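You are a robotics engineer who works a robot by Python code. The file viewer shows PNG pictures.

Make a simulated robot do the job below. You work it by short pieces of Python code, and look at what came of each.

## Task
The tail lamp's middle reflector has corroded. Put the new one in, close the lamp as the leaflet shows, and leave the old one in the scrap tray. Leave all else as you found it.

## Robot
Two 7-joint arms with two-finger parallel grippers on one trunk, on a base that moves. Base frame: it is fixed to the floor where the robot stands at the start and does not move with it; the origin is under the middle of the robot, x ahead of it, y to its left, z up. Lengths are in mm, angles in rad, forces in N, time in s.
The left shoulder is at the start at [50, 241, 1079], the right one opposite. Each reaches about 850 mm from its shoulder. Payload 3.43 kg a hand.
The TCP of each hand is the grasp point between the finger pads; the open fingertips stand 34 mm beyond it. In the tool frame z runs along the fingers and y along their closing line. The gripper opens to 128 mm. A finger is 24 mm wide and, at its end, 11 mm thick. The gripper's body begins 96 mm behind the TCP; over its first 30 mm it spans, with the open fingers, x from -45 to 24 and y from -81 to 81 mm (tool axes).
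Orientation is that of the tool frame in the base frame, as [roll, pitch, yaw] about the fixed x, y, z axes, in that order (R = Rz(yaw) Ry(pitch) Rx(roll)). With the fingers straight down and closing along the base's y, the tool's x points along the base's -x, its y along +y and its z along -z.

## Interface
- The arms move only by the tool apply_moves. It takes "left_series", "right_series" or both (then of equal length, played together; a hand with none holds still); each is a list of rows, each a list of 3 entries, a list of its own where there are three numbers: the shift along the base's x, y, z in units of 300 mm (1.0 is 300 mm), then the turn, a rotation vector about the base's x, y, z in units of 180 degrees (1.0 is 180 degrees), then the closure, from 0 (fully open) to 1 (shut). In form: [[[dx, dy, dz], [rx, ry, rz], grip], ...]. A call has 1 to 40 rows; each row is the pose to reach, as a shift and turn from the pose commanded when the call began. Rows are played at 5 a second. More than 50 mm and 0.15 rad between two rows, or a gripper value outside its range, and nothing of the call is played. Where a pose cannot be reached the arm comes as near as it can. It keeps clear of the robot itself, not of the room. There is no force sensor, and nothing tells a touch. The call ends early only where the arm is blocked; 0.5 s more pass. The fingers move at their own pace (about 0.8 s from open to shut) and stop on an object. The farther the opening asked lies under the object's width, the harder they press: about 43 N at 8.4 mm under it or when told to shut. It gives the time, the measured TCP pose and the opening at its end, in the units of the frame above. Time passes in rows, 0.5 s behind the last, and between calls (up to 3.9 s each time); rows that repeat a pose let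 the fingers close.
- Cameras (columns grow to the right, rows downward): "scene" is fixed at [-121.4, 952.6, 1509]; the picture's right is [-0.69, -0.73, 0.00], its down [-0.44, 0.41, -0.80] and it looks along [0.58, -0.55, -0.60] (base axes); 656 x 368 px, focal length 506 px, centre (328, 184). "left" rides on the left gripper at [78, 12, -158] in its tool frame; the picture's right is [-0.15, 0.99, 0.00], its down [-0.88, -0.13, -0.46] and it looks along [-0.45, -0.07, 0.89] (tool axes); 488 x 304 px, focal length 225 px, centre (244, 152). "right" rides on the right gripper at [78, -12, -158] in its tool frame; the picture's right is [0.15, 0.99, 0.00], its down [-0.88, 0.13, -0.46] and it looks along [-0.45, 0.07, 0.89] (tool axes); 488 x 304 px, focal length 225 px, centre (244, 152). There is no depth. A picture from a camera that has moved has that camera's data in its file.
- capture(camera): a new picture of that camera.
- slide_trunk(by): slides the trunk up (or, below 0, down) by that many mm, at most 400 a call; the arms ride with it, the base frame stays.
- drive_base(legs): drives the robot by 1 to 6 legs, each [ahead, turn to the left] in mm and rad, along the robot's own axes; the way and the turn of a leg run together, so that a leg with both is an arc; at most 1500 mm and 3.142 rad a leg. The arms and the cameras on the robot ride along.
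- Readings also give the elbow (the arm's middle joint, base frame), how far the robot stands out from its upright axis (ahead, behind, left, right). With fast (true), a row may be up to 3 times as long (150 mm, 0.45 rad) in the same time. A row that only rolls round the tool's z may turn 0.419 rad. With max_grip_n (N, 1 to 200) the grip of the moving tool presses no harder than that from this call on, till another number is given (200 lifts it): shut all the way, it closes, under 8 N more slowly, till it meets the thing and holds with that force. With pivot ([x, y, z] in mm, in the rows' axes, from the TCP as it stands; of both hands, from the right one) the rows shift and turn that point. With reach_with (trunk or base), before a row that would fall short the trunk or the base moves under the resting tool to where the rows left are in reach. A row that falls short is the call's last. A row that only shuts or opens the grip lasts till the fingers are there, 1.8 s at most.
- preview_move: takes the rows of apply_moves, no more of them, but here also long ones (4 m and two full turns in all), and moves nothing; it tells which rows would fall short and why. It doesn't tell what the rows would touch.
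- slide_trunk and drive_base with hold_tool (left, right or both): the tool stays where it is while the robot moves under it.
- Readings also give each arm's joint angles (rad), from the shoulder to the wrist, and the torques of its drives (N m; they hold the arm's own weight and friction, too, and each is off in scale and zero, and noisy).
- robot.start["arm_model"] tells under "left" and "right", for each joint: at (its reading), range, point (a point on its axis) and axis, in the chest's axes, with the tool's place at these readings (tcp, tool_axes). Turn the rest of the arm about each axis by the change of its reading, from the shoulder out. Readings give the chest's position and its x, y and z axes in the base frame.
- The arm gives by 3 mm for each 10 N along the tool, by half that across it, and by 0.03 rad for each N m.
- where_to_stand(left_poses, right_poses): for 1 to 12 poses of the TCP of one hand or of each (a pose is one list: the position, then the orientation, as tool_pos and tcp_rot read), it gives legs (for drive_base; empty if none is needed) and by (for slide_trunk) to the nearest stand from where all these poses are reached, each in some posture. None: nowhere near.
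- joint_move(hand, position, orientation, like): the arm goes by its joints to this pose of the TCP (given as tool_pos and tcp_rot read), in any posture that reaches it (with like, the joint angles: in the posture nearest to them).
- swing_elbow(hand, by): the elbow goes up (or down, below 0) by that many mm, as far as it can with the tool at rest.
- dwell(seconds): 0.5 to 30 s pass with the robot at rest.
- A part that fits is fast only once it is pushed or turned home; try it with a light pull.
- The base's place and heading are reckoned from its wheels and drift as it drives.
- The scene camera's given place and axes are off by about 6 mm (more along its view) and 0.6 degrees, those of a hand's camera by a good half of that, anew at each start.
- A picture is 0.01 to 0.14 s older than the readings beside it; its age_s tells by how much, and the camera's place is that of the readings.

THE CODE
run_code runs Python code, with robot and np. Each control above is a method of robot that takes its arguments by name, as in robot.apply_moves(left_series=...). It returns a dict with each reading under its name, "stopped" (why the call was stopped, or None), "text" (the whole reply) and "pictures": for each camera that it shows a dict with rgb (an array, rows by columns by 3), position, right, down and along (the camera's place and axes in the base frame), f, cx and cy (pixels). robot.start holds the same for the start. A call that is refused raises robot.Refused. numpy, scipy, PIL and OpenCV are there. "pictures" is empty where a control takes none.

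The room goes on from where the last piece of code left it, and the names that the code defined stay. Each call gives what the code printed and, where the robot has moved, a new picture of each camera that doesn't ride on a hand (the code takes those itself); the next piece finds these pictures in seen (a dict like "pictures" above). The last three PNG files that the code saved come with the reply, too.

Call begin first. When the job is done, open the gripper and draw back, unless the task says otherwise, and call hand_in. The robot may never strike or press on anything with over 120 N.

Request:
begin()

```text
The code runs in /workdir/runs/start0.
clock: 0.0
left_tool_pos: [296.5, 324.7, 1130.7]
left_tcp_rot: [-3.141, 0.001, 3.141]
left_finger_gap: 127.9
left_joint angles: [0.063, 2.232, 0.552, 1.895, -0.717, 1.819, -2.529]
left_joint torques: [3.32, 9.28, 1.93, -4.63, 0.02, -0.05, -0.04]
left_elbow: [53.9, 479.1, 1278.0]
right_tool_pos: [365.3, 73.7, 1175.1]
right_tcp_rot: [-3.14, 0.001, -3.141]
right_finger_gap: 127.8
right_joint angles: [2.25, -0.129, -1.337, 0.993, -1.03, 2.011, -1.813]
right_joint torques: [8.01, 2.83, 5.83, -4.2, 0.22, 0.16, -0.07]
right_elbow: [284.6, -181.5, 1276.0]
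trunk travel left (down, up): [-250.0, 151.0]
robot x, y, heading: [-1.1, 2.8, -0.0]
stands out: [410.0, 280.0, 554.0, 298.0]
chest position: [-0.2, 0.2, 1078.9]
chest axes: [[1.0, 0.0, 0.0], [0.0, 1.0, 0.0], [0.0, 0.0, 1.0]]
at 0 s; pictures: scene
```

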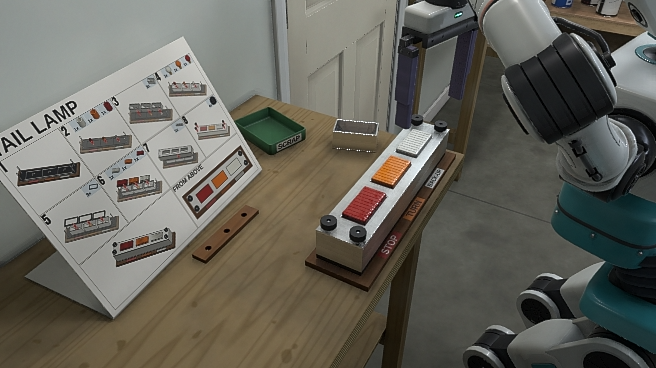

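```python
from PIL import Image
import json
print(robot.start.keys())
print({k:v for k,v in robot.start.items() if k not in ('pictures','text')})
def save(p,name,s=2,crop=None):
    im=Image.fromarray(p['rgb'] if isinstance(p,dict) else p)
    if crop: im=im.crop(crop)
    im=im.resize((int(im.width*s),int(im.height*s)),Image.LANCZOS)
    im.save(name)
def cap(c):
    r=robot.capture(camera=c)
    return r['pictures'][c]
S=cap('scene');L=cap('left');R=cap('right')
save(S,'s.png',2.5);save(L,'l.png',2.5);save(R,'r.png',2.5)
for p in (S,L,R): print({k:v for k,v in p.items() if k!='rgb'})
```

```text
dict_keys(['stopped', 'text', 'clock', 'left_tool_pos', 'left_tcp_rot', 'left_finger_gap', 'left_joint angles', 'left_joint torques', 'left_elbow', 'right_tool_pos', 'right_tcp_rot', 'right_finger_gap', 'right_joint angles', 'right_joint torques', 'right_elbow', 'trunk travel left (down, up)', 'robot x, y, heading', 'stands out', 'chest position', 'chest axes', 'pictures', 'arm_model'])
{'stopped': None, 'clock': 0.0, 'left_tool_pos': [296.5, 324.7, 1130.7], 'left_tcp_rot': [-3.141, 0.001, 3.141], 'left_finger_gap': 127.9, 'left_joint angles': [0.063, 2.232, 0.552, 1.895, -0.717, 1.819, -2.529], 'left_joint torques': [3.32, 9.28, 1.93, -4.63, 0.02, -0.05, -0.04], 'left_elbow': [53.9, 479.1, 1278.0], 'right_tool_pos': [365.3, 73.7, 1175.1], 'right_tcp_rot': [-3.14, 0.001, -3.141], 'right_finger_gap': 127.8, 'right_joint angles': [2.25, -0.129, -1.337, 0.993, -1.03, 2.011, -1.813], 'right_joint torques': [8.01, 2.83, 5.83, -4.2, 0.22, 0.16, -0.07], 'right_elbow': [284.6, -181.5, 1276.0], 'trunk travel left (down, up)': [-250.0, 151.0], 'robot x, y, heading': [-1.1, 2.8, -0.0], 'stands out': [410.0, 280.0, 554.0, 298.0], 'chest position': [-0.2, 0.2, 1078.9], 'chest axes': [[1.0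, 0.0, 0.0], [0.0, 1.0, 0.0], [0.0, 0.0, 1.0]], 'arm_model': {'left': {'at': [0.06248, 2.23263, 0.5517, 1.8956, -0.71803, 1.81881, -2.52898], 'range': [[-1.15192, 2.96706], [-0.40143, 2.56563], [-2.56563, 2.56563], [0.03491, 2.51327], [-2.86234, 2.86234], [-2.00713, 2.00713], [-3.00197, 3.00197]], 'point': [[50.0, 176.8, 0.0], [50.0, 241.2, 0.0], [46.4, 314.5, 57.0], [54.6, 479.2, 199.5], [135.3, 438.7, 237.7], [297.1, 325.1, 287.8], [297.1, 325.0, 232.8]], 'axis': [[0.0, -1.0, 0.0], [0.998, 0.0, 0.0625], [0.0384, -0.7888, -0.6134], [0.565, 0.5234, -0.6378], [-0.7934, 0.557, -0.2457], [0.5746, 0.8184, -0.0001], [-0.0001, 0.0002, 1.0]], 'slides': [False, False, False, False, False, False, False], 'tcp': [297.1, 325.0, 51.8], 'tool_axes': [[-1.0, -0.0004, -0.0001], [-0.0004, 1.0, -0.0002], [0.0001, -0.0002, -1.0]]}, 'right': {'at': [2.25008, -0.12846, -1.33622, 0.99362, -1.02922, 2.00992, -1.81357], 'range': [[-1.15192, 2.96706], [-0.40143, 2.56563], [-2.56563, 2.56563], [0.03491, 2.51327], [-2.86234, 2.86234], [-2.00713, 2.00713], [-3.00197, 3.00197]], 'point': [[50.0, -176.7, 0.0], [50.0, -241.1, 0.0], [121.8, -229.2, 57.9], [284.3, -182.1, 195.2], [320.8, -106.2, 245.4], [365.1, 73.0, 332.3], [365.1, 73.0, 277.3]], 'axis': [[0.0, -1.0, 0.0], [0.6283, 0.0, -0.778], [0.7716, 0.1281, 0.6231], [-0.5879, -0.2305, 0.7754], [0.2174, 0.8783, 0.4259], [-0.9707, 0.2402, 0.0001], [0.0001, 0.0008, -1.0]], 'slides': [False, False, False, False, False, False, False], 'tcp': [365.1, 73.2, 96.3], 'tool_axes': [[-1.0, -0.0003, -0.0001], [-0.0003, 1.0, 0.0008], [0.0001, 0.0008, -1.0]]}}}
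{'position': array([-121.4,  952.6, 1509. ]), 'right': array([-0.6884, -0.7253,  0.    ]), 'down': array([-0.437 ,  0.4147, -0.7982]), 'along': array([ 0.5789, -0.5495, -0.6024]), 'f': 505.5, 'cx': 328.0, 'cy': 184.0, 'age_s': 0.065}
{'position': array([ 220.1,  337.8, 1287.9]), 'right': array([ 0.1467,  0.9892, -0.0013]), 'down': array([ 0.8809, -0.13  ,  0.4552]), 'along': array([ 0.4501, -0.068 , -0.8904]), 'f': 225.4, 'cx': 244.0, 'cy': 152.0, 'age_s': 0.024}
{'position': array([ 289.3,   60.6, 1333. ]), 'right': array([-0.1484,  0.9889,  0.001 ]), 'down': array([0.8801, 0.1316, 0.4563]), 'along': array([ 0.451 ,  0.0685, -0.8898]), 'f': 225.4, 'cx': 244.0, 'cy': 152.0, 'age_s': 0.038}
at 0 s; pictures: s.png, l.png, r.png
```

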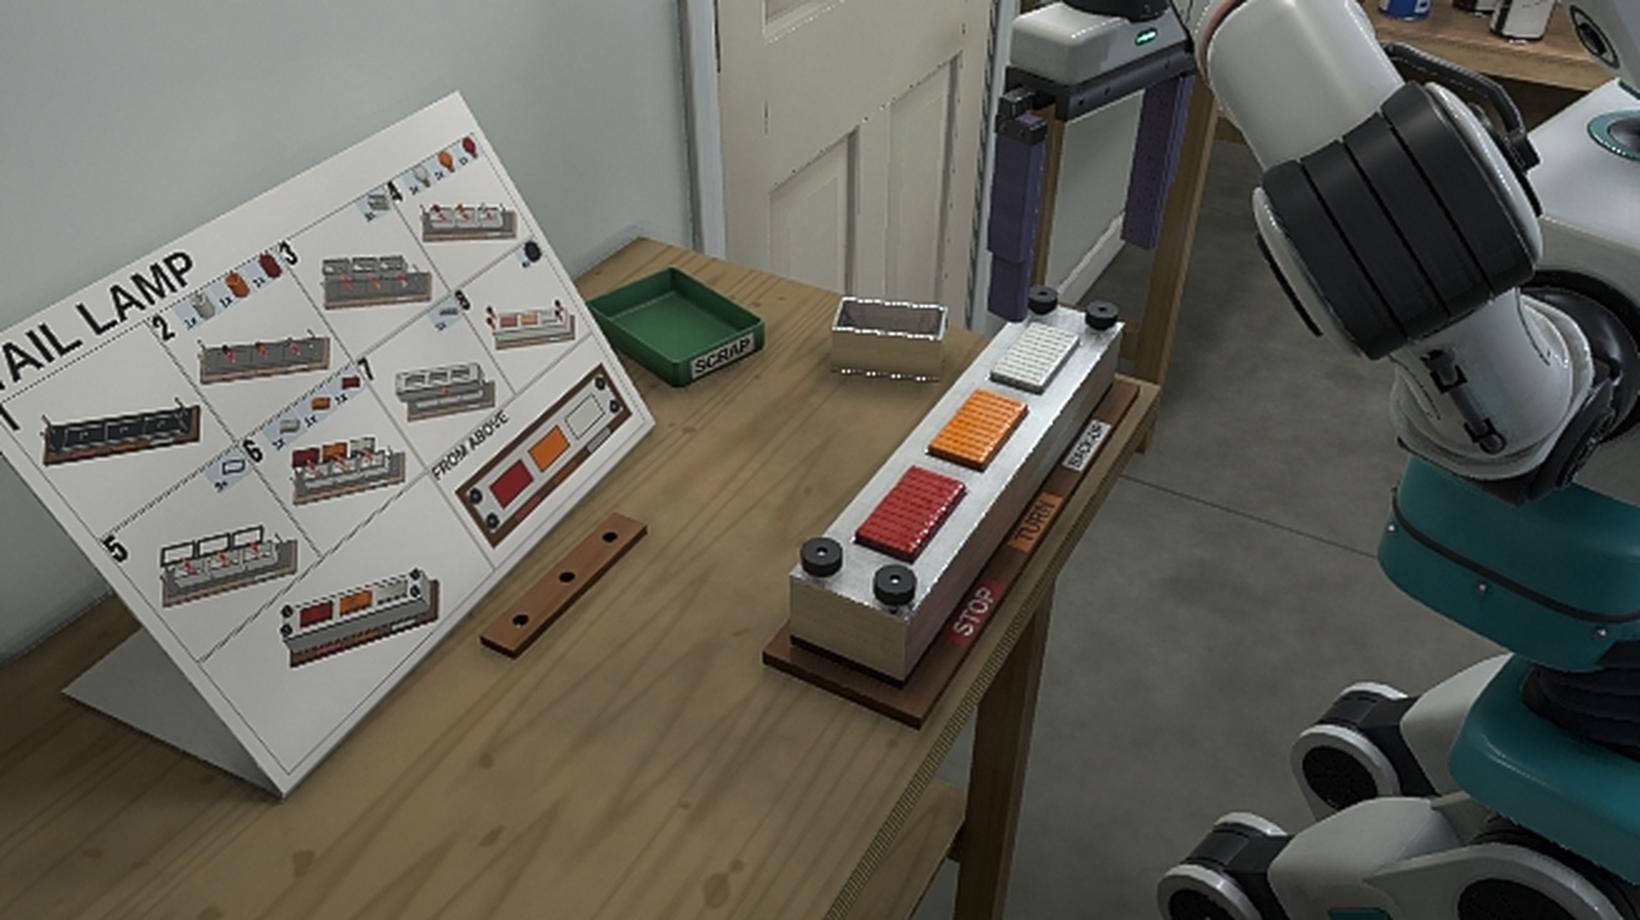

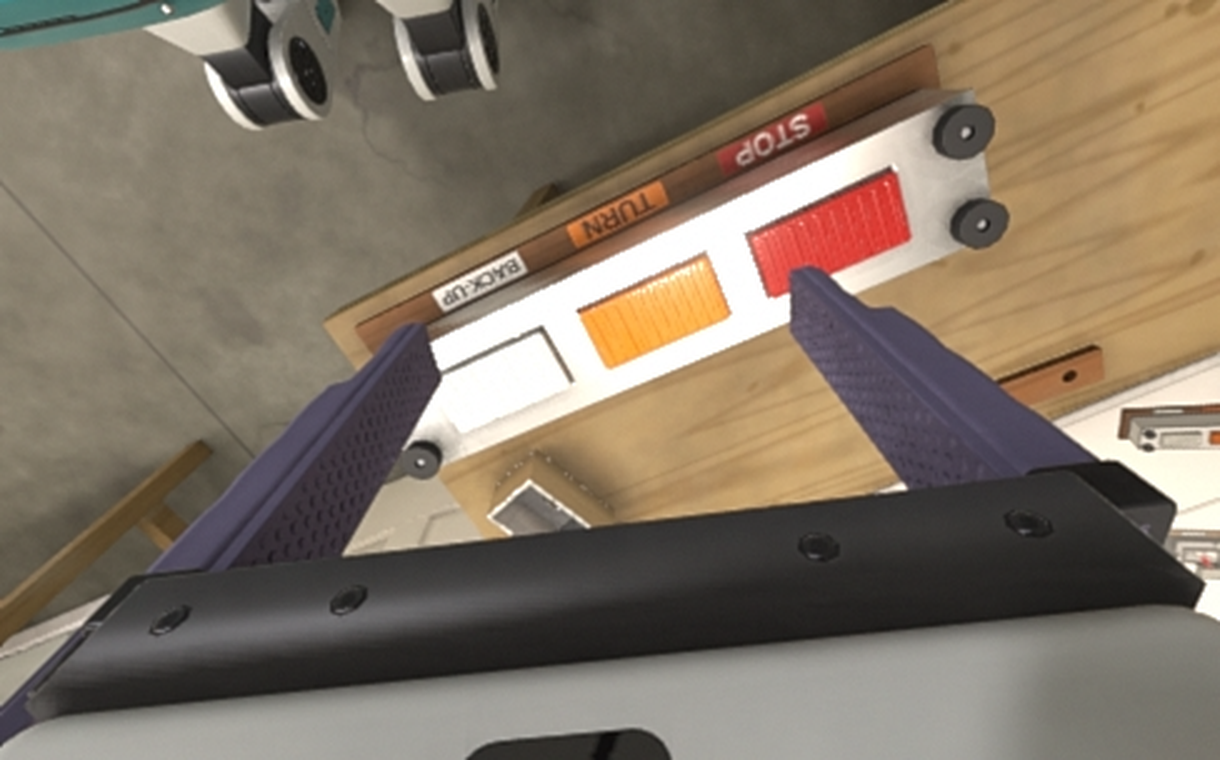

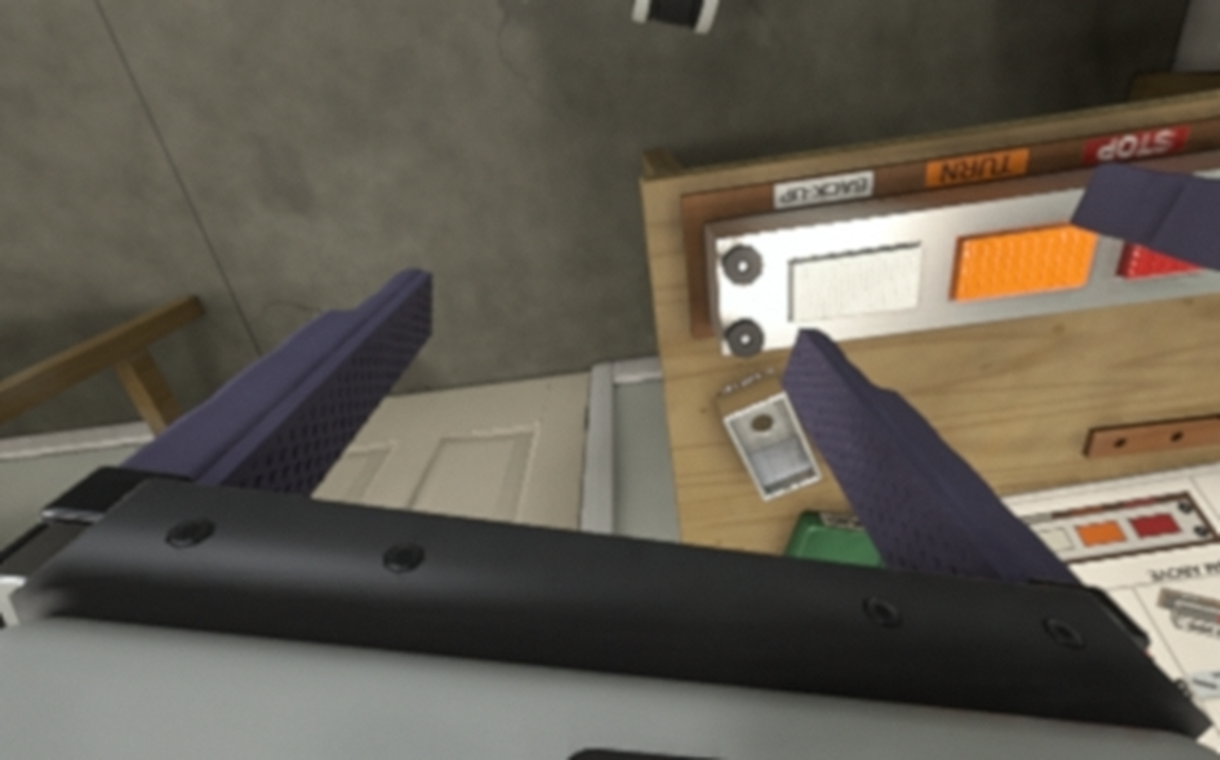

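```python
from scipy.spatial.transform import Rotation as Ro
def ray(p,u,v):
    d=np.array(p['along'])+np.array(p['right'])*(u-p['cx'])/p['f']+np.array(p['down'])*(v-p['cy'])/p['f']
    return np.array(p['position'],float),d/np.linalg.norm(d)
def tri(*obs):
    A=np.zeros((3,3));b=np.zeros(3)
    for p,u,v in obs:
        o,d=ray(p,u,v);M=np.eye(3)-np.outer(d,d);A+=M;b+=M@o
    X=np.linalg.solve(A,b)
    res=[]
    for p,u,v in obs:
        o,d=ray(p,u,v);res.append(round(float(np.linalg.norm(np.cross(X-o,d))),1))
    return X.round(1),res
def onz(p,u,v,z):
    o,d=ray(p,u,v);return (o+d*(z-o[2])/d[2]).round(1)
def proj(p,X):
    d=np.array(X,float)-p['position'];z=d@p['along']
    return np.array([p['cx']+p['f']*(d@p['right'])/z,p['cy']+p['f']*(d@p['down'])/z])
k=2.5
print('nut near-left',tri((S,895/k,581/k),(L,966/k,131/k)))
print('nut far-left',tri((S,821/k,553/k),(L,983/k,224/k)))
print('nut far-right',tri((S,1043/k,295/k),(L,421/k,461/k),(R,745/k,339/k)))
print('nut near-right',tri((S,1102/k,312/k),(R,742/k,266/k)))
print('board corner near-left',tri((S,921/k,716/k),(L,932/k,45/k)))
print('rack hole left',tri((S,521/k,620/k),(L,1069/k,376/k)))
print('rack hole right',tri((S,610/k,537/k),(R,1120/k,442/k)))
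print('table corner',tri((S,1160/k,385/k),(L,325/k,318/k),(R,643/k,180/k)))
save(S,'a.png',5,(0,30,270,320))
```

```text
nut near-left (array([266.9, 516.2, 973.5]), [2.8, 2.8])
nut far-left (array([316.9, 532. , 973.7]), [3.2, 3.2])
nut far-right (array([423.7, 176.2, 976.8]), [3.4, 4.6, 1.8])
nut near-right (array([375.6, 159.6, 977.9]), [0.2, 0.2])
board corner near-left (array([225.4, 532.5, 896.6]), [2.1, 2.1])
rack hole left (array([474.4, 667.7, 892.2]), [4.5, 4.5])
rack hole right (array([506.1, 572. , 895.1]), [0.8, 0.8])
table corner (array([343.3,  96.9, 887.9]), [4.1, 5.7, 2.7])
at 0 s; pictures: a.png
```

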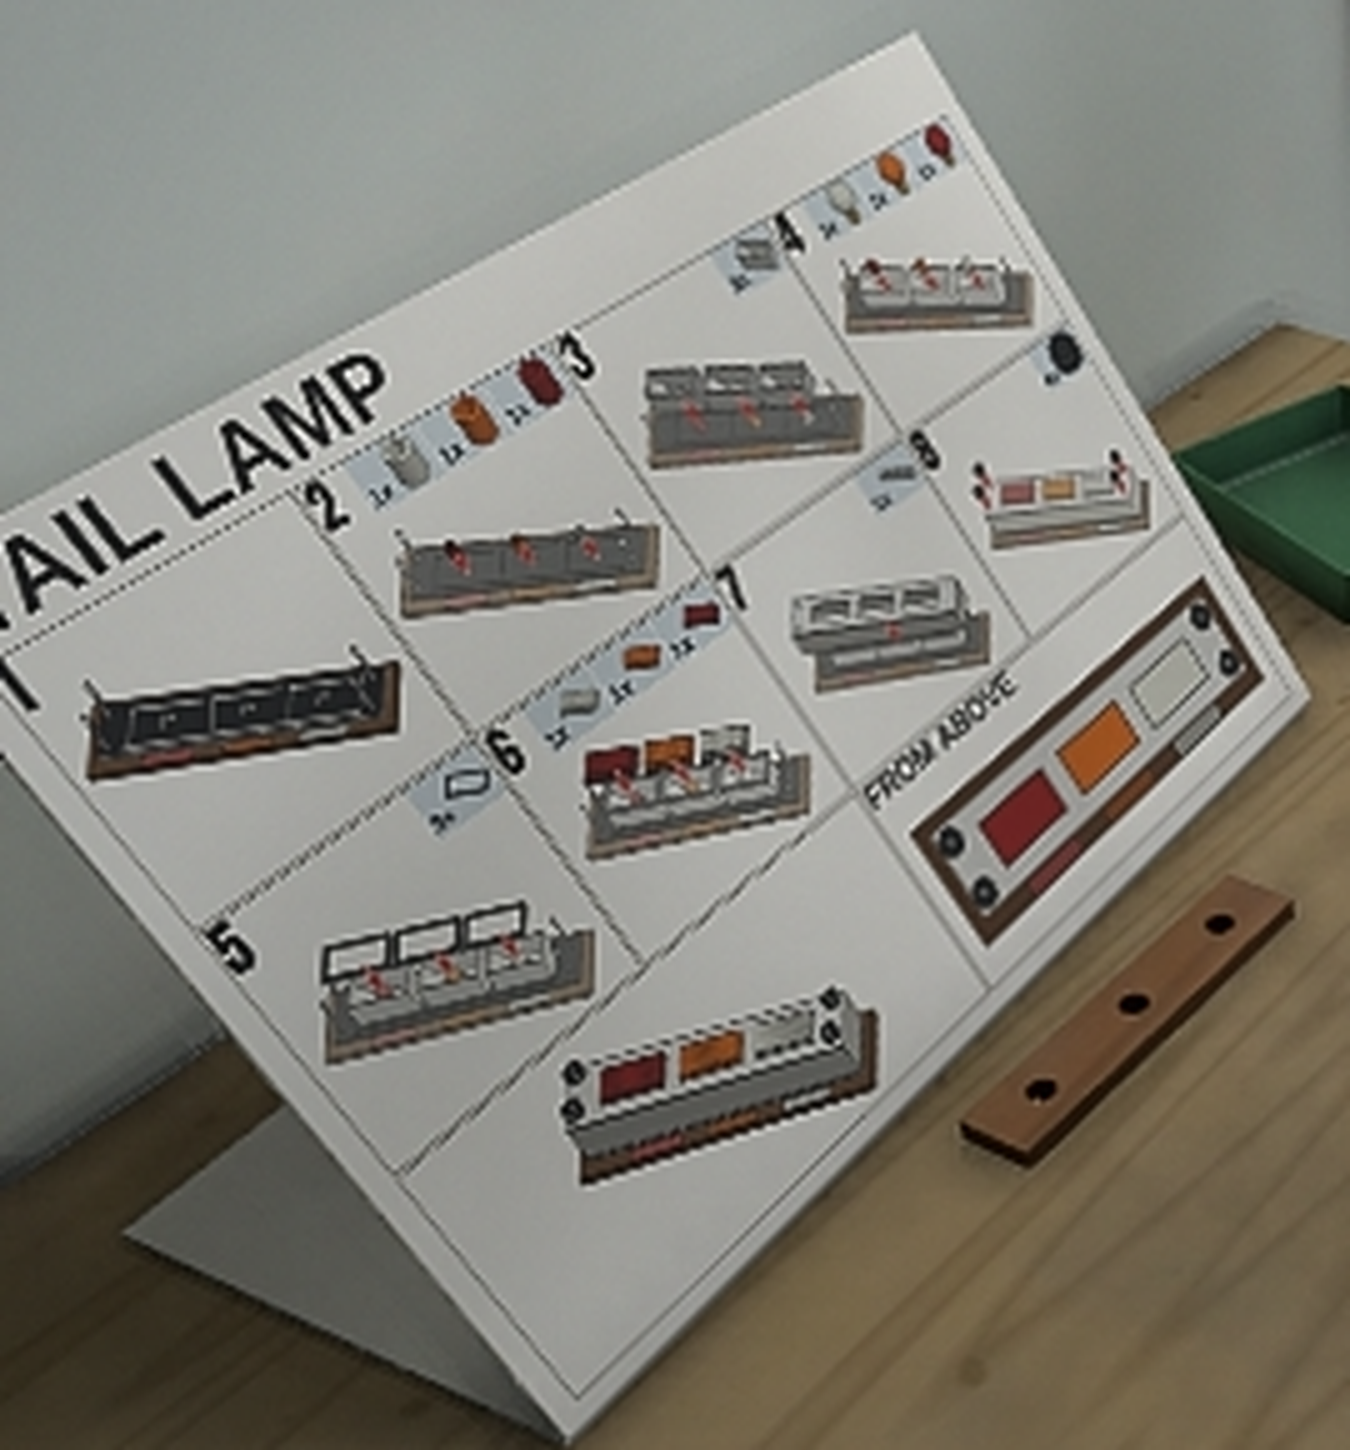

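```python
import time
zt=886
for n,(u,v) in dict(leafBL=(283,797),leafBR=(654,427),leafback=(62,692),tray1=(682,385),tray2=(762,352),refl1=(835,370),refl2=(941,378),tablefar=(641,238),rack1=(514,657),rack2=(646,535)).items():
    print(n,onz(S,u/k,v/k,zt))
BL=onz(S,283/k,797/k,zt);BR=onz(S,654/k,427/k,zt)
e=(BL-BR)/np.linalg.norm(BL-BR)
o,d=ray(S,458/k,92/k); t=((BR-o)@e)/(d@e); TR=o+t*d; print('TR',TR,np.linalg.norm(TR-BR),np.linalg.norm(BL-BR),e)
last=dict(robot.start)
def Rof(h,r=None): return Ro.from_euler('xyz',(r or last)[h+'_tcp_rot']).as_matrix()
def Pof(h,r=None): return np.array((r or last)[h+'_tool_pos'],float)
cmd={h:[Pof(h),Rof(h),0.0] for h in('left','right')}
def Rdown(yaw_deg,tilt=0,roll=0):
    # tilt>0: fingers swing towards the tool's -x (ahead at yaw 0)
    return (Ro.from_euler('z',yaw_deg,degrees=True)*Ro.from_euler('y',-tilt,degrees=True)*Ro.from_euler('x',roll,degrees=True)).as_matrix()@np.diag([-1.,1,-1])
def sync(h=None):
    for hh in ([h] if h else ['left','right']):
        cmd[hh][0]=Pof(hh);cmd[hh][1]=Rof(hh)
def rows_for(h,wps,step=40,rstep=0.13):
    P0,R0,g0=cmd[h];P,Rm,g=P0,R0,g0;rows=[]
    for wp in wps:
        P1=P if wp[0] is None else np.array(wp[0],float); R1=Rm if wp[1] is None else wp[1]; g1=g if wp[2] is None else wp[2]
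        st=wp[3] if len(wp)>3 else step
        rv=Ro.from_matrix(R1@Rm.T).as_rotvec()
        n=max(1,int(np.ceil(np.linalg.norm(P1-P)/st)),int(np.ceil(np.linalg.norm(rv)/rstep)))
        for i in range(1,n+1):
            Pi=P+(P1-P)*i/n;Ri=Ro.from_rotvec(rv*i/n).as_matrix()@Rm
            rows.append((Pi,Ri,g1))
        P,Rm,g=P1,R1,g1
    return rows
def enc(h,rows):
    P0,R0,_=cmd[h]
    return [[list(map(float,(P-P0)/300)),list(map(float,Ro.from_matrix(Rm@R0.T).as_rotvec()/np.pi)),float(g)] for P,Rm,g in rows]
def status(h):
    e=Ro.from_matrix(Rof(h)@cmd[h][1].T).as_rotvec()
    print(h,'pos',Pof(h),'err',(Pof(h)-cmd[h][0]).round(1),'rerr',e.round(3),'gap',last[h+'_finger_gap'],'q',last[h+'_joint angles'],'t',last['clock'])
def play(h,rows,quiet=False,**kw):
    global last
    for i in range(0,len(rows),40):
        ch=rows[i:i+40]
        r=robot.apply_moves(**{h+'_series':enc(h,ch)},**kw);last=r
        cmd[h]=[ch[-1][0],ch[-1][1],ch[-1][2]]
        if r['stopped']:
            print('STOPPED',r['stopped']);print(r['text']);status(h);sync(h);return False
    if not quiet: status(h)
    return True
def go(h,P=None,Rm=None,g=None,step=40,rstep=0.13,**kw):
    return play(h,rows_for(h,[(P,Rm,g)],step,rstep),**kw)
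def path(h,wps,step=40,rstep=0.13,**kw):
    return play(h,rows_for(h,wps,step,rstep),**kw)
def prev(h,wps):
    r=robot.preview_move(**{h+'_series':enc(h,rows_for(h,wps,200,0.5))});print(r['text'])
def gap2g(w): return float(np.clip(1-w/128,0,1))
print(Rdown(17,40))
```

```text
leafBL [455.5 852.7 886. ]
leafBR [607.8 454.4 886. ]
leafback [636.9 920.7 886. ]
tray1 [641.9 397.1 886. ]
tray2 [634.2 309.2 886. ]
refl1 [565.9 281.5 886. ]
refl2 [491.1 221.8 886. ]
tablefar [893.8 252.2 886. ]
rack1 [459.3 687.5 886. ]
rack2 [499.7 545.1 886. ]
TR [ 747.40991182  507.78335318 1153.17704823] 306.1442225084625 426.42488201323346 [-0.35715552  0.93404493  0.        ]
[[-7.32571944e-01 -2.92371705e-01  6.14700848e-01]
 [-2.23969720e-01  9.56304756e-01  1.87932909e-01]
 [-6.42787610e-01 -1.38777878e-17 -7.66044443e-01]]
at 0 s; pictures: none, as the robot has not moved
```

```python
CAM={'left':np.array([78,12,-158.]),'right':np.array([78,-12,-158.])}
Rv=Rdown(21,50)
C=np.array([601,680,1020.]);n=np.array([-0.815,-0.312,0.488])
cam=C+n*280+np.array([0,0,10])
Pv=cam-Rv@CAM['left'];print(Pv)
prev('left',[(Pv,Rv,0)])
```

```text
[ 536.90366947  642.7797568  1124.83102423]
every row is in reach
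at 0 s; pictures: scene
```

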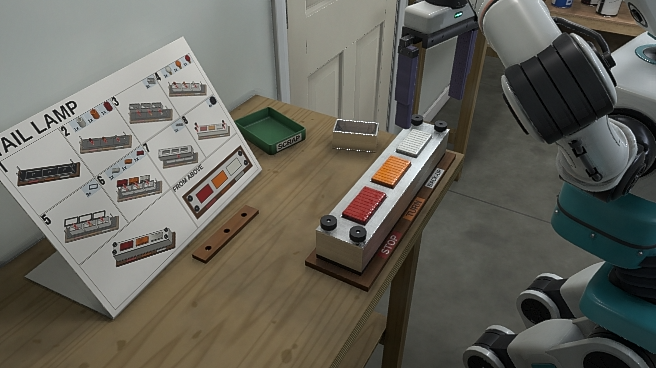

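```python
go('left',Pv+np.array([-15,-5,20]),Rv,0)
L1=cap('left')
def saveh(p,name,s=3,crop=None):
    im=Image.fromarray(p['rgb'])
    if crop: im=im.crop(crop)
    im=im.rotate(180).resize((int(im.width*s),int(im.height*s)),Image.LANCZOS);im.save(name)
saveh(L1,'l.png',3)
```

```text
left pos [ 519.6  639.  1144. ] err [-2.3  1.2 -0.8] rerr [-0.002  0.001 -0.006] gap 127.9 q [-0.056, 1.902, 0.375, 1.365, -1.531, 1.093, -2.845] t 2.6
at 3 s; pictures: scene, l.png
```

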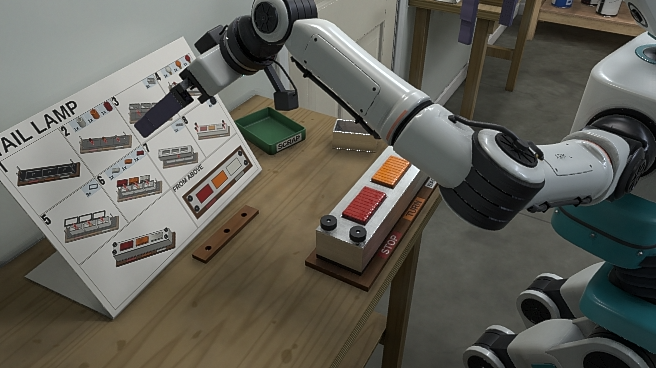

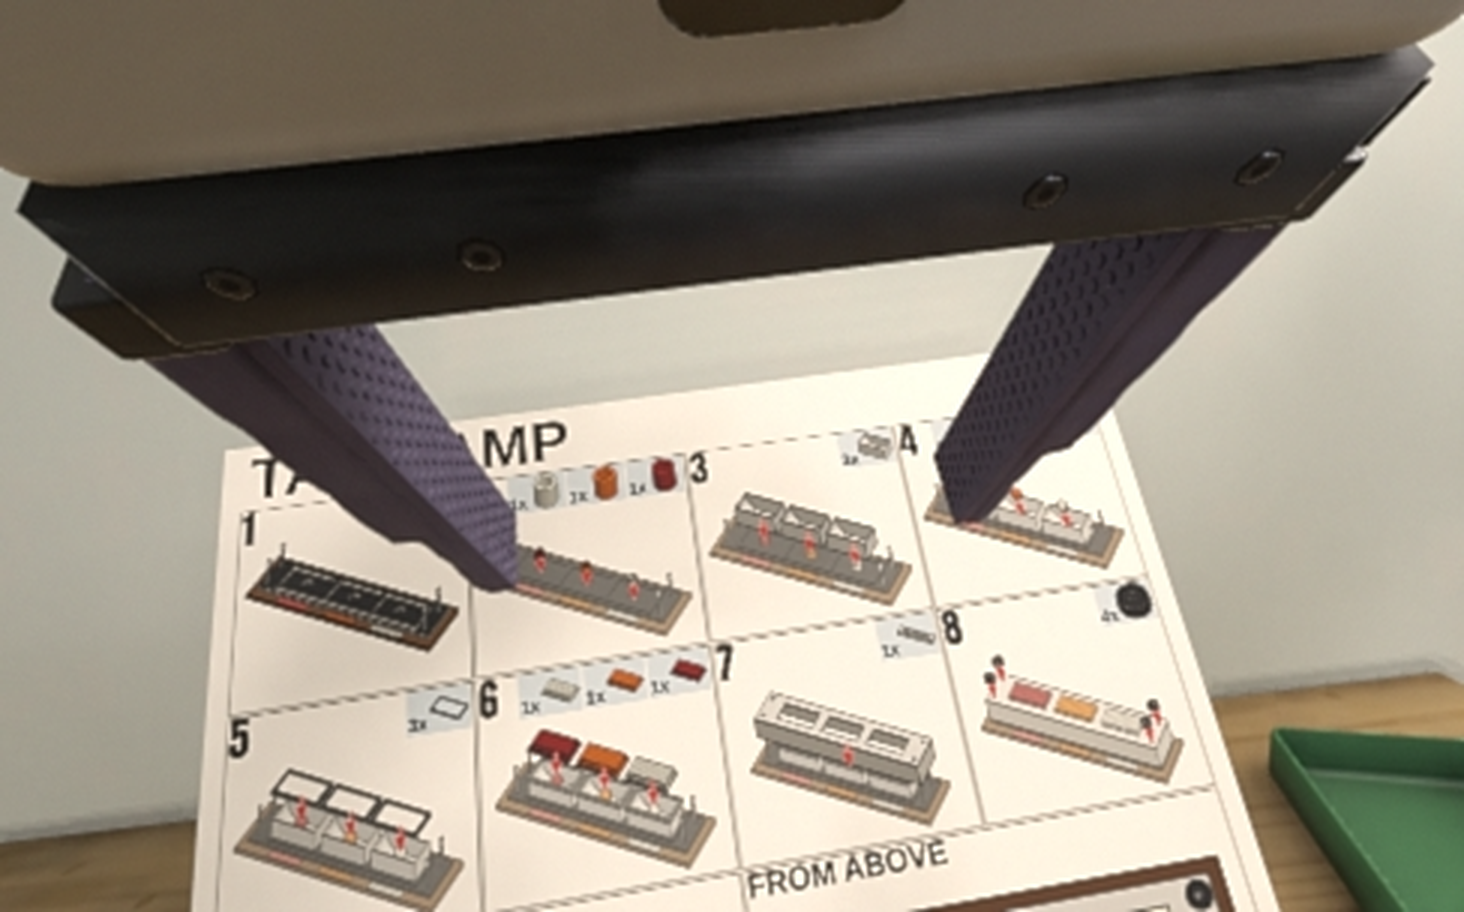

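```python
print(last['left_elbow'])
def status(h):
    e=Ro.from_matrix(Rof(h)@cmd[h][1].T).as_rotvec()
    print(h,'pos',Pof(h),'err',(Pof(h)-cmd[h][0]).round(1),'rerr',e.round(3),'gap',last[h+'_finger_gap'],'q',last[h+'_joint angles'],'elb',last[h+'_elbow'],'t',last['clock'])
ey=np.array([-0.357,0.934,0])
Rv=Rdown(21,42)
go('left',Pv-ey*100+np.array([10,4,-20]),Rv,0)
L2=cap('left');saveh(L2,'l2.png',4,(80,0,420,210))
```

```text
[77.6, 532.2, 1185.9]
left pos [ 582.3  555.  1103.7] err [-0.3  1.6 -1.1] rerr [ 0.001 -0.002  0.   ] gap 127.9 q [-0.4, 2.164, 0.449, 1.339, -1.363, 1.005, -2.649] elb [138.8, 493.7, 1237.6] t 3.8
at 4 s; pictures: scene, l2.png
```

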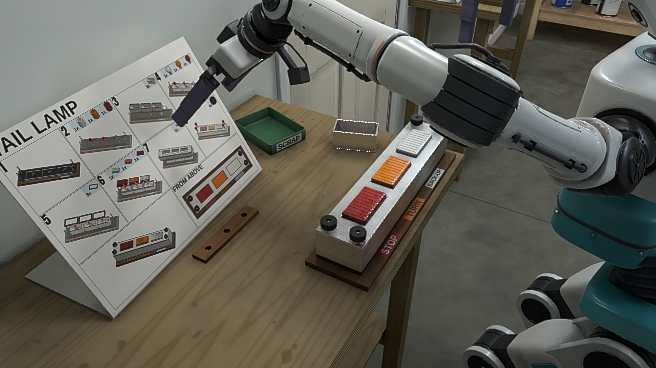

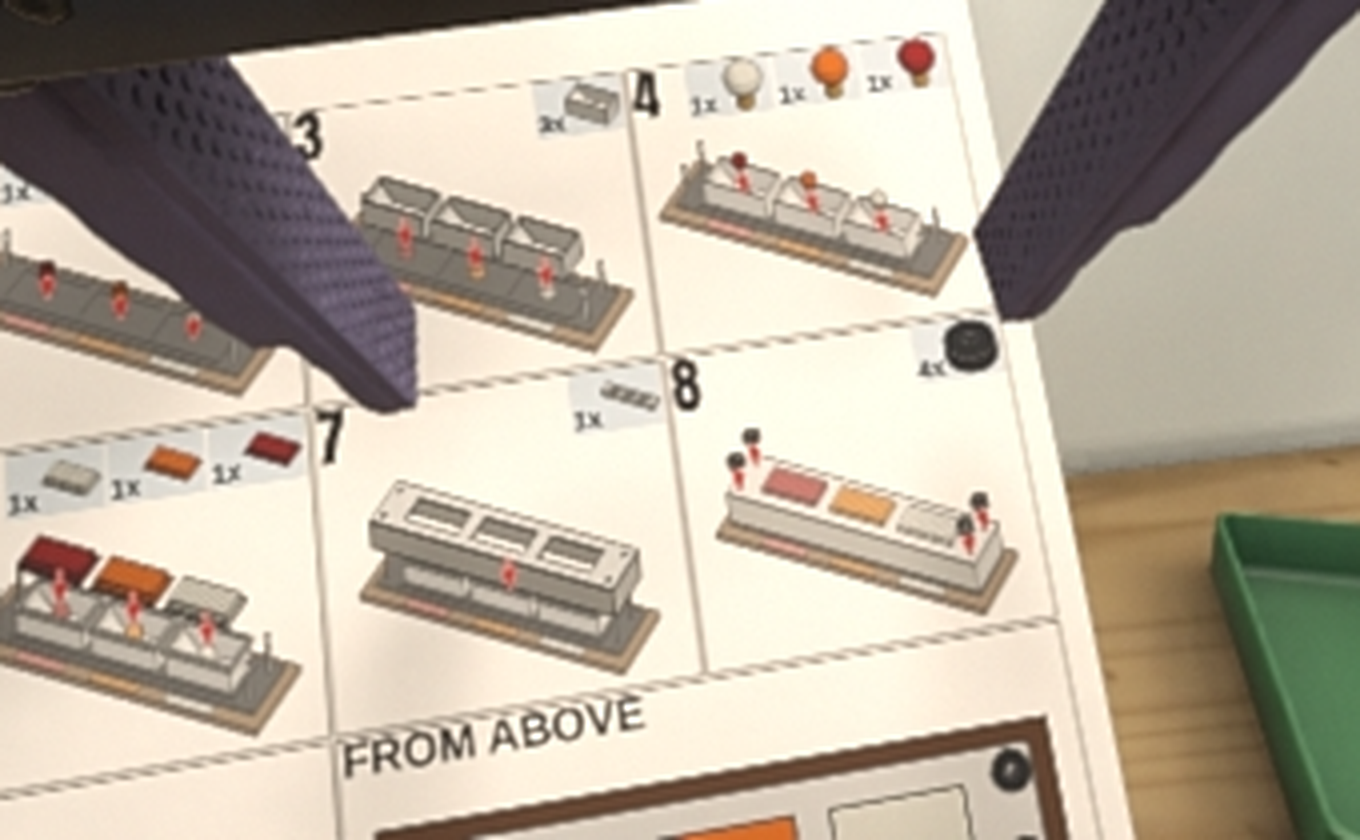

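```python
go('left',Pv+ey*90+np.array([10,4,-10]),Rv,0)
L3=cap('left');saveh(L3,'l2.png',4,(80,0,420,210))
Rv2=Rdown(21,35)
go('left',Pv+np.array([-50,-20,-110]),Rv2,0)
L4=cap('left');saveh(L4,'l3.png',3,(0,0,488,220))
```

```text
left pos [ 536.3  671.6 1109.2] err [ 21.5 -59.2  -5.6] rerr [-0.001 -0.001  0.002] gap 127.9 q [-0.611, 1.902, 0.944, 1.073, -1.56, 1.239, -3.016] elb [124.9, 530.7, 1169.1] t 5.6
left pos [ 508.7  560.  1009.6] err [ 21.8 -62.8  -5.2] rerr [ 0.004 -0.001  0.006] gap 127.9 q [-0.553, 1.726, 0.82, 1.641, -1.744, 1.299, -2.578] elb [93.3, 544.8, 1127.7] t 7.0
at 7 s; pictures: scene, l2.png, l3.png
```

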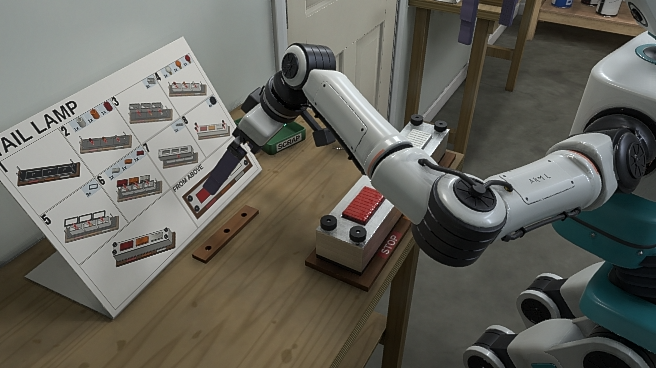

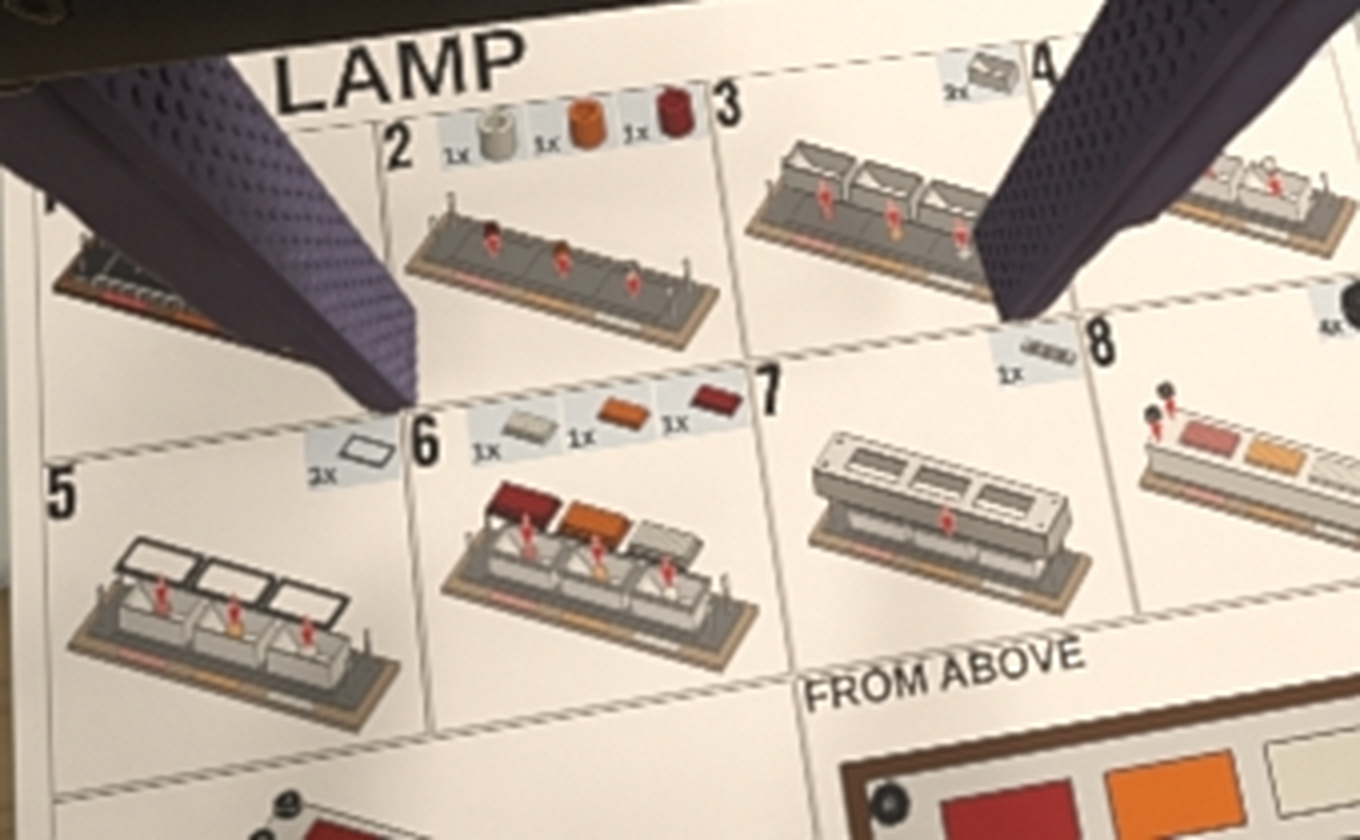

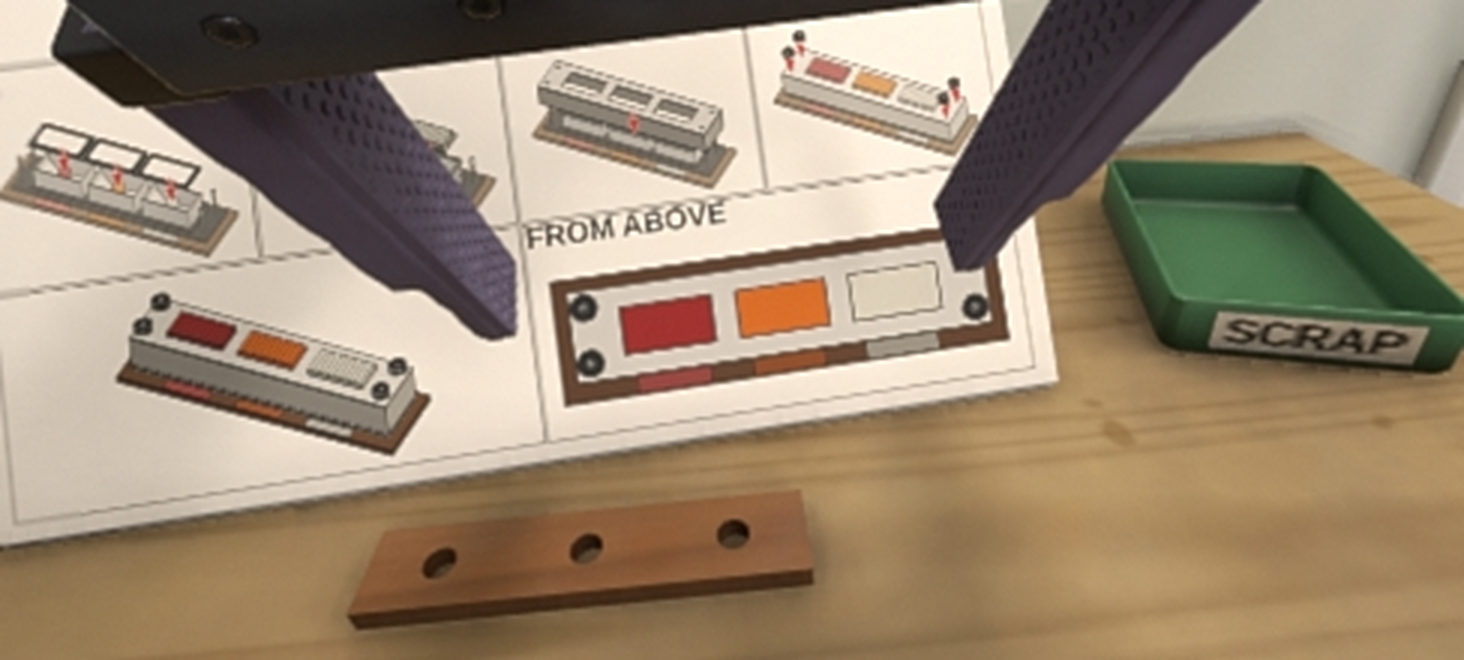

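```python
print(last['text'])
sync('left')
class Halt(Exception): pass
def play(h,rows,quiet=False,tol=6,**kw):
    global last
    for i in range(0,len(rows),40):
        ch=rows[i:i+40]
        r=robot.apply_moves(**{h+'_series':enc(h,ch)},**kw);last=r
        cmd[h]=[ch[-1][0],ch[-1][1],ch[-1][2]]
        pe=np.linalg.norm(Pof(h)-cmd[h][0]);re_=Ro.from_matrix(Rof(h)@cmd[h][1].T).magnitude()
        if r['stopped'] or pe>tol or re_>0.06 or 'short' in r['text']:
            print('STOPPED',r['stopped']);print(r['text']);status(h);sync(h);raise Halt()
    if not quiet: status(h)
    return True
go('left',Pof('left')+np.array([-40,-20,90]),None,0)
r=robot.slide_trunk(by=110);last=r;print(r['text']);sync()
```

```text
clock: 7.0
left_tool_pos: [508.7, 560.0, 1009.6]
left_tcp_rot: [3.137, 0.613, -2.772]
left_finger_gap: 127.9
left_joint angles: [-0.553, 1.726, 0.82, 1.641, -1.744, 1.299, -2.578]
left_joint torques: [6.1, 14.03, 4.57, -0.96, -0.23, -0.35, -0.02]
left_elbow: [93.3, 544.8, 1127.7]
right_tool_pos: [365.3, 73.9, 1175.0]
right_tcp_rot: [-3.14, 0.001, -3.141]
right_finger_gap: 127.8
right_joint angles: [2.248, -0.127, -1.337, 0.998, -1.03, 2.007, -1.812]
right_joint torques: [7.98, 3.5, 6.02, -3.85, 0.21, 0.14, -0.06]
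right_elbow: [285.9, -180.9, 1275.8]
left joints allow a turn about the tool's z of: [0.349, -5.585]
trunk travel left (down, up): [-250.0, 151.0]
robot x, y, heading: [-1.1, 2.8, -0.0]
stands out: [563.0, 280.0, 641.0, 298.0]
chest position: [-0.4, -0.1, 1079.3]
chest axes: [[1.0, 0.0, 0.0], [0.0, 1.0, -0.0001], [0.0, 0.0001, 1.0]]
left pos [ 469.4  542.3 1097.8] err [ 0.7  2.3 -1.8] rerr [-0.001 -0.    -0.001] gap 127.9 q [-0.449, 1.744, 0.998, 1.665, -1.693, 1.578, -2.592] elb [91.8, 541.7, 1135.9] t 8.0
clock: 9.9
left_tool_pos: [471.4, 542.2, 1206.8]
left_tcp_rot: [3.137, 0.611, -2.772]
left_finger_gap: 127.9
left_joint angles: [-0.454, 1.747, 1.005, 1.662, -1.691, 1.581, -2.592]
left_joint torques: [5.35, 15.02, 3.84, -1.38, -0.21, -0.35, -0.08]
left_elbow: [90.2, 543.7, 1247.1]
right_tool_pos: [363.0, 74.2, 1286.0]
right_tcp_rot: [-3.14, 0.001, -3.141]
right_finger_gap: 127.8
right_joint angles: [2.248, -0.129, -1.332, 0.993, -1.033, 2.014, -1.812]
right_joint torques: [8.35, 2.69, 5.96, -4.51, 0.21, 0.24, -0.1]
right_elbow: [284.0, -180.8, 1384.3]
trunk travel left (down, up): [-360.0, 41.0]
robot x, y, heading: [-1.1, 2.8, -0.0]
stands out: [525.0, 280.0, 622.0, 298.0]
chest position: [0.5, 0.7, 1187.5]
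chest axes: [[1.0, 0.0, -0.0001], [0.0, 1.0, -0.0002], [0.0001, 0.0002, 1.0]]
at 10 s; pictures: scene
```

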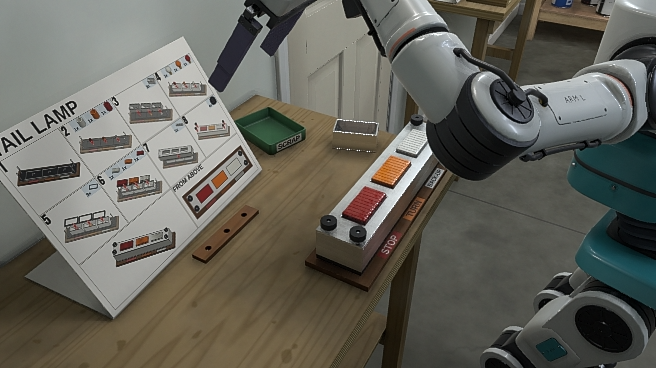

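```python
def cap(c):
    global last
    r=robot.capture(camera=c);p=dict(r['pictures'][c])
    if c!='scene':
        src=r if c+'_tool_pos' in r else last
        p['P']=Pof(c,src);p['R']=Rof(c,src);p['hand']=c
    return p
A=17.0
e1=np.array([np.cos(np.radians(A)),np.sin(np.radians(A)),0]);e2=np.array([-e1[1],e1[0],0]);ez=np.array([0,0,1.])
O=np.array([346,346,0.])
def W(a,b,z): return O+a*e1+b*e2+z*ez
def Lc(X): X=np.array(X,float);return np.array([(X-O)@e1,(X-O)@e2,X[2]]).round(1)
V={}
go('left',W(30,170,1130),Rdown(A),0)
go('left',W(30,170,1050),Rdown(A),0)
V['a']=cap('left');save(V['a'],'a.png',3)
go('left',W(30,0,1090),Rdown(A),0)
V['b']=cap('left');save(V['b'],'b.png',3)
go('left',W(30,-170,1050),Rdown(A),0)
V['c']=cap('left');save(V['c'],'c.png',3)
print(robot.capture(camera='left').keys())
```

```text
left pos [ 325.3  514.7 1128.6] err [ 0.3 -2.6 -1.4] rerr [ 0.001 -0.005  0.001] gap 127.9 q [0.356, 1.684, 0.11, 1.74, -1.372, 2.007, -2.646] elb [54.8, 546.6, 1230.8] t 11.8
left pos [ 324.3  517.5 1051. ] err [-0.7  0.2  1. ] rerr [ 0.    -0.003  0.001] gap 127.9 q [0.668, 1.803, -0.515, 1.85, -1.349, 1.677, -2.684] elb [25.5, 544.7, 1251.8] t 13.0
left pos [ 372.1  356.2 1091.5] err [-2.6  1.4  1.5] rerr [-0.002 -0.004  0.002] gap 127.9 q [1.504, 1.246, -1.03, 1.986, -1.389, 2.012, -2.07] elb [167.8, 530.9, 1194.0] t 14.9
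left pos [ 423.2  190.5 1053.5] err [-1.2 -1.7  3.5] rerr [ 0.002 -0.    -0.   ] gap 127.9 q [1.679, 0.782, -1.382, 1.887, -1.414, 1.799, -1.712] elb [283.5, 447.7, 1220.3] t 16.4
dict_keys(['stopped', 'text', 'taken', 'pictures'])
at 16 s; pictures: scene, a.png, b.png, c.png
```

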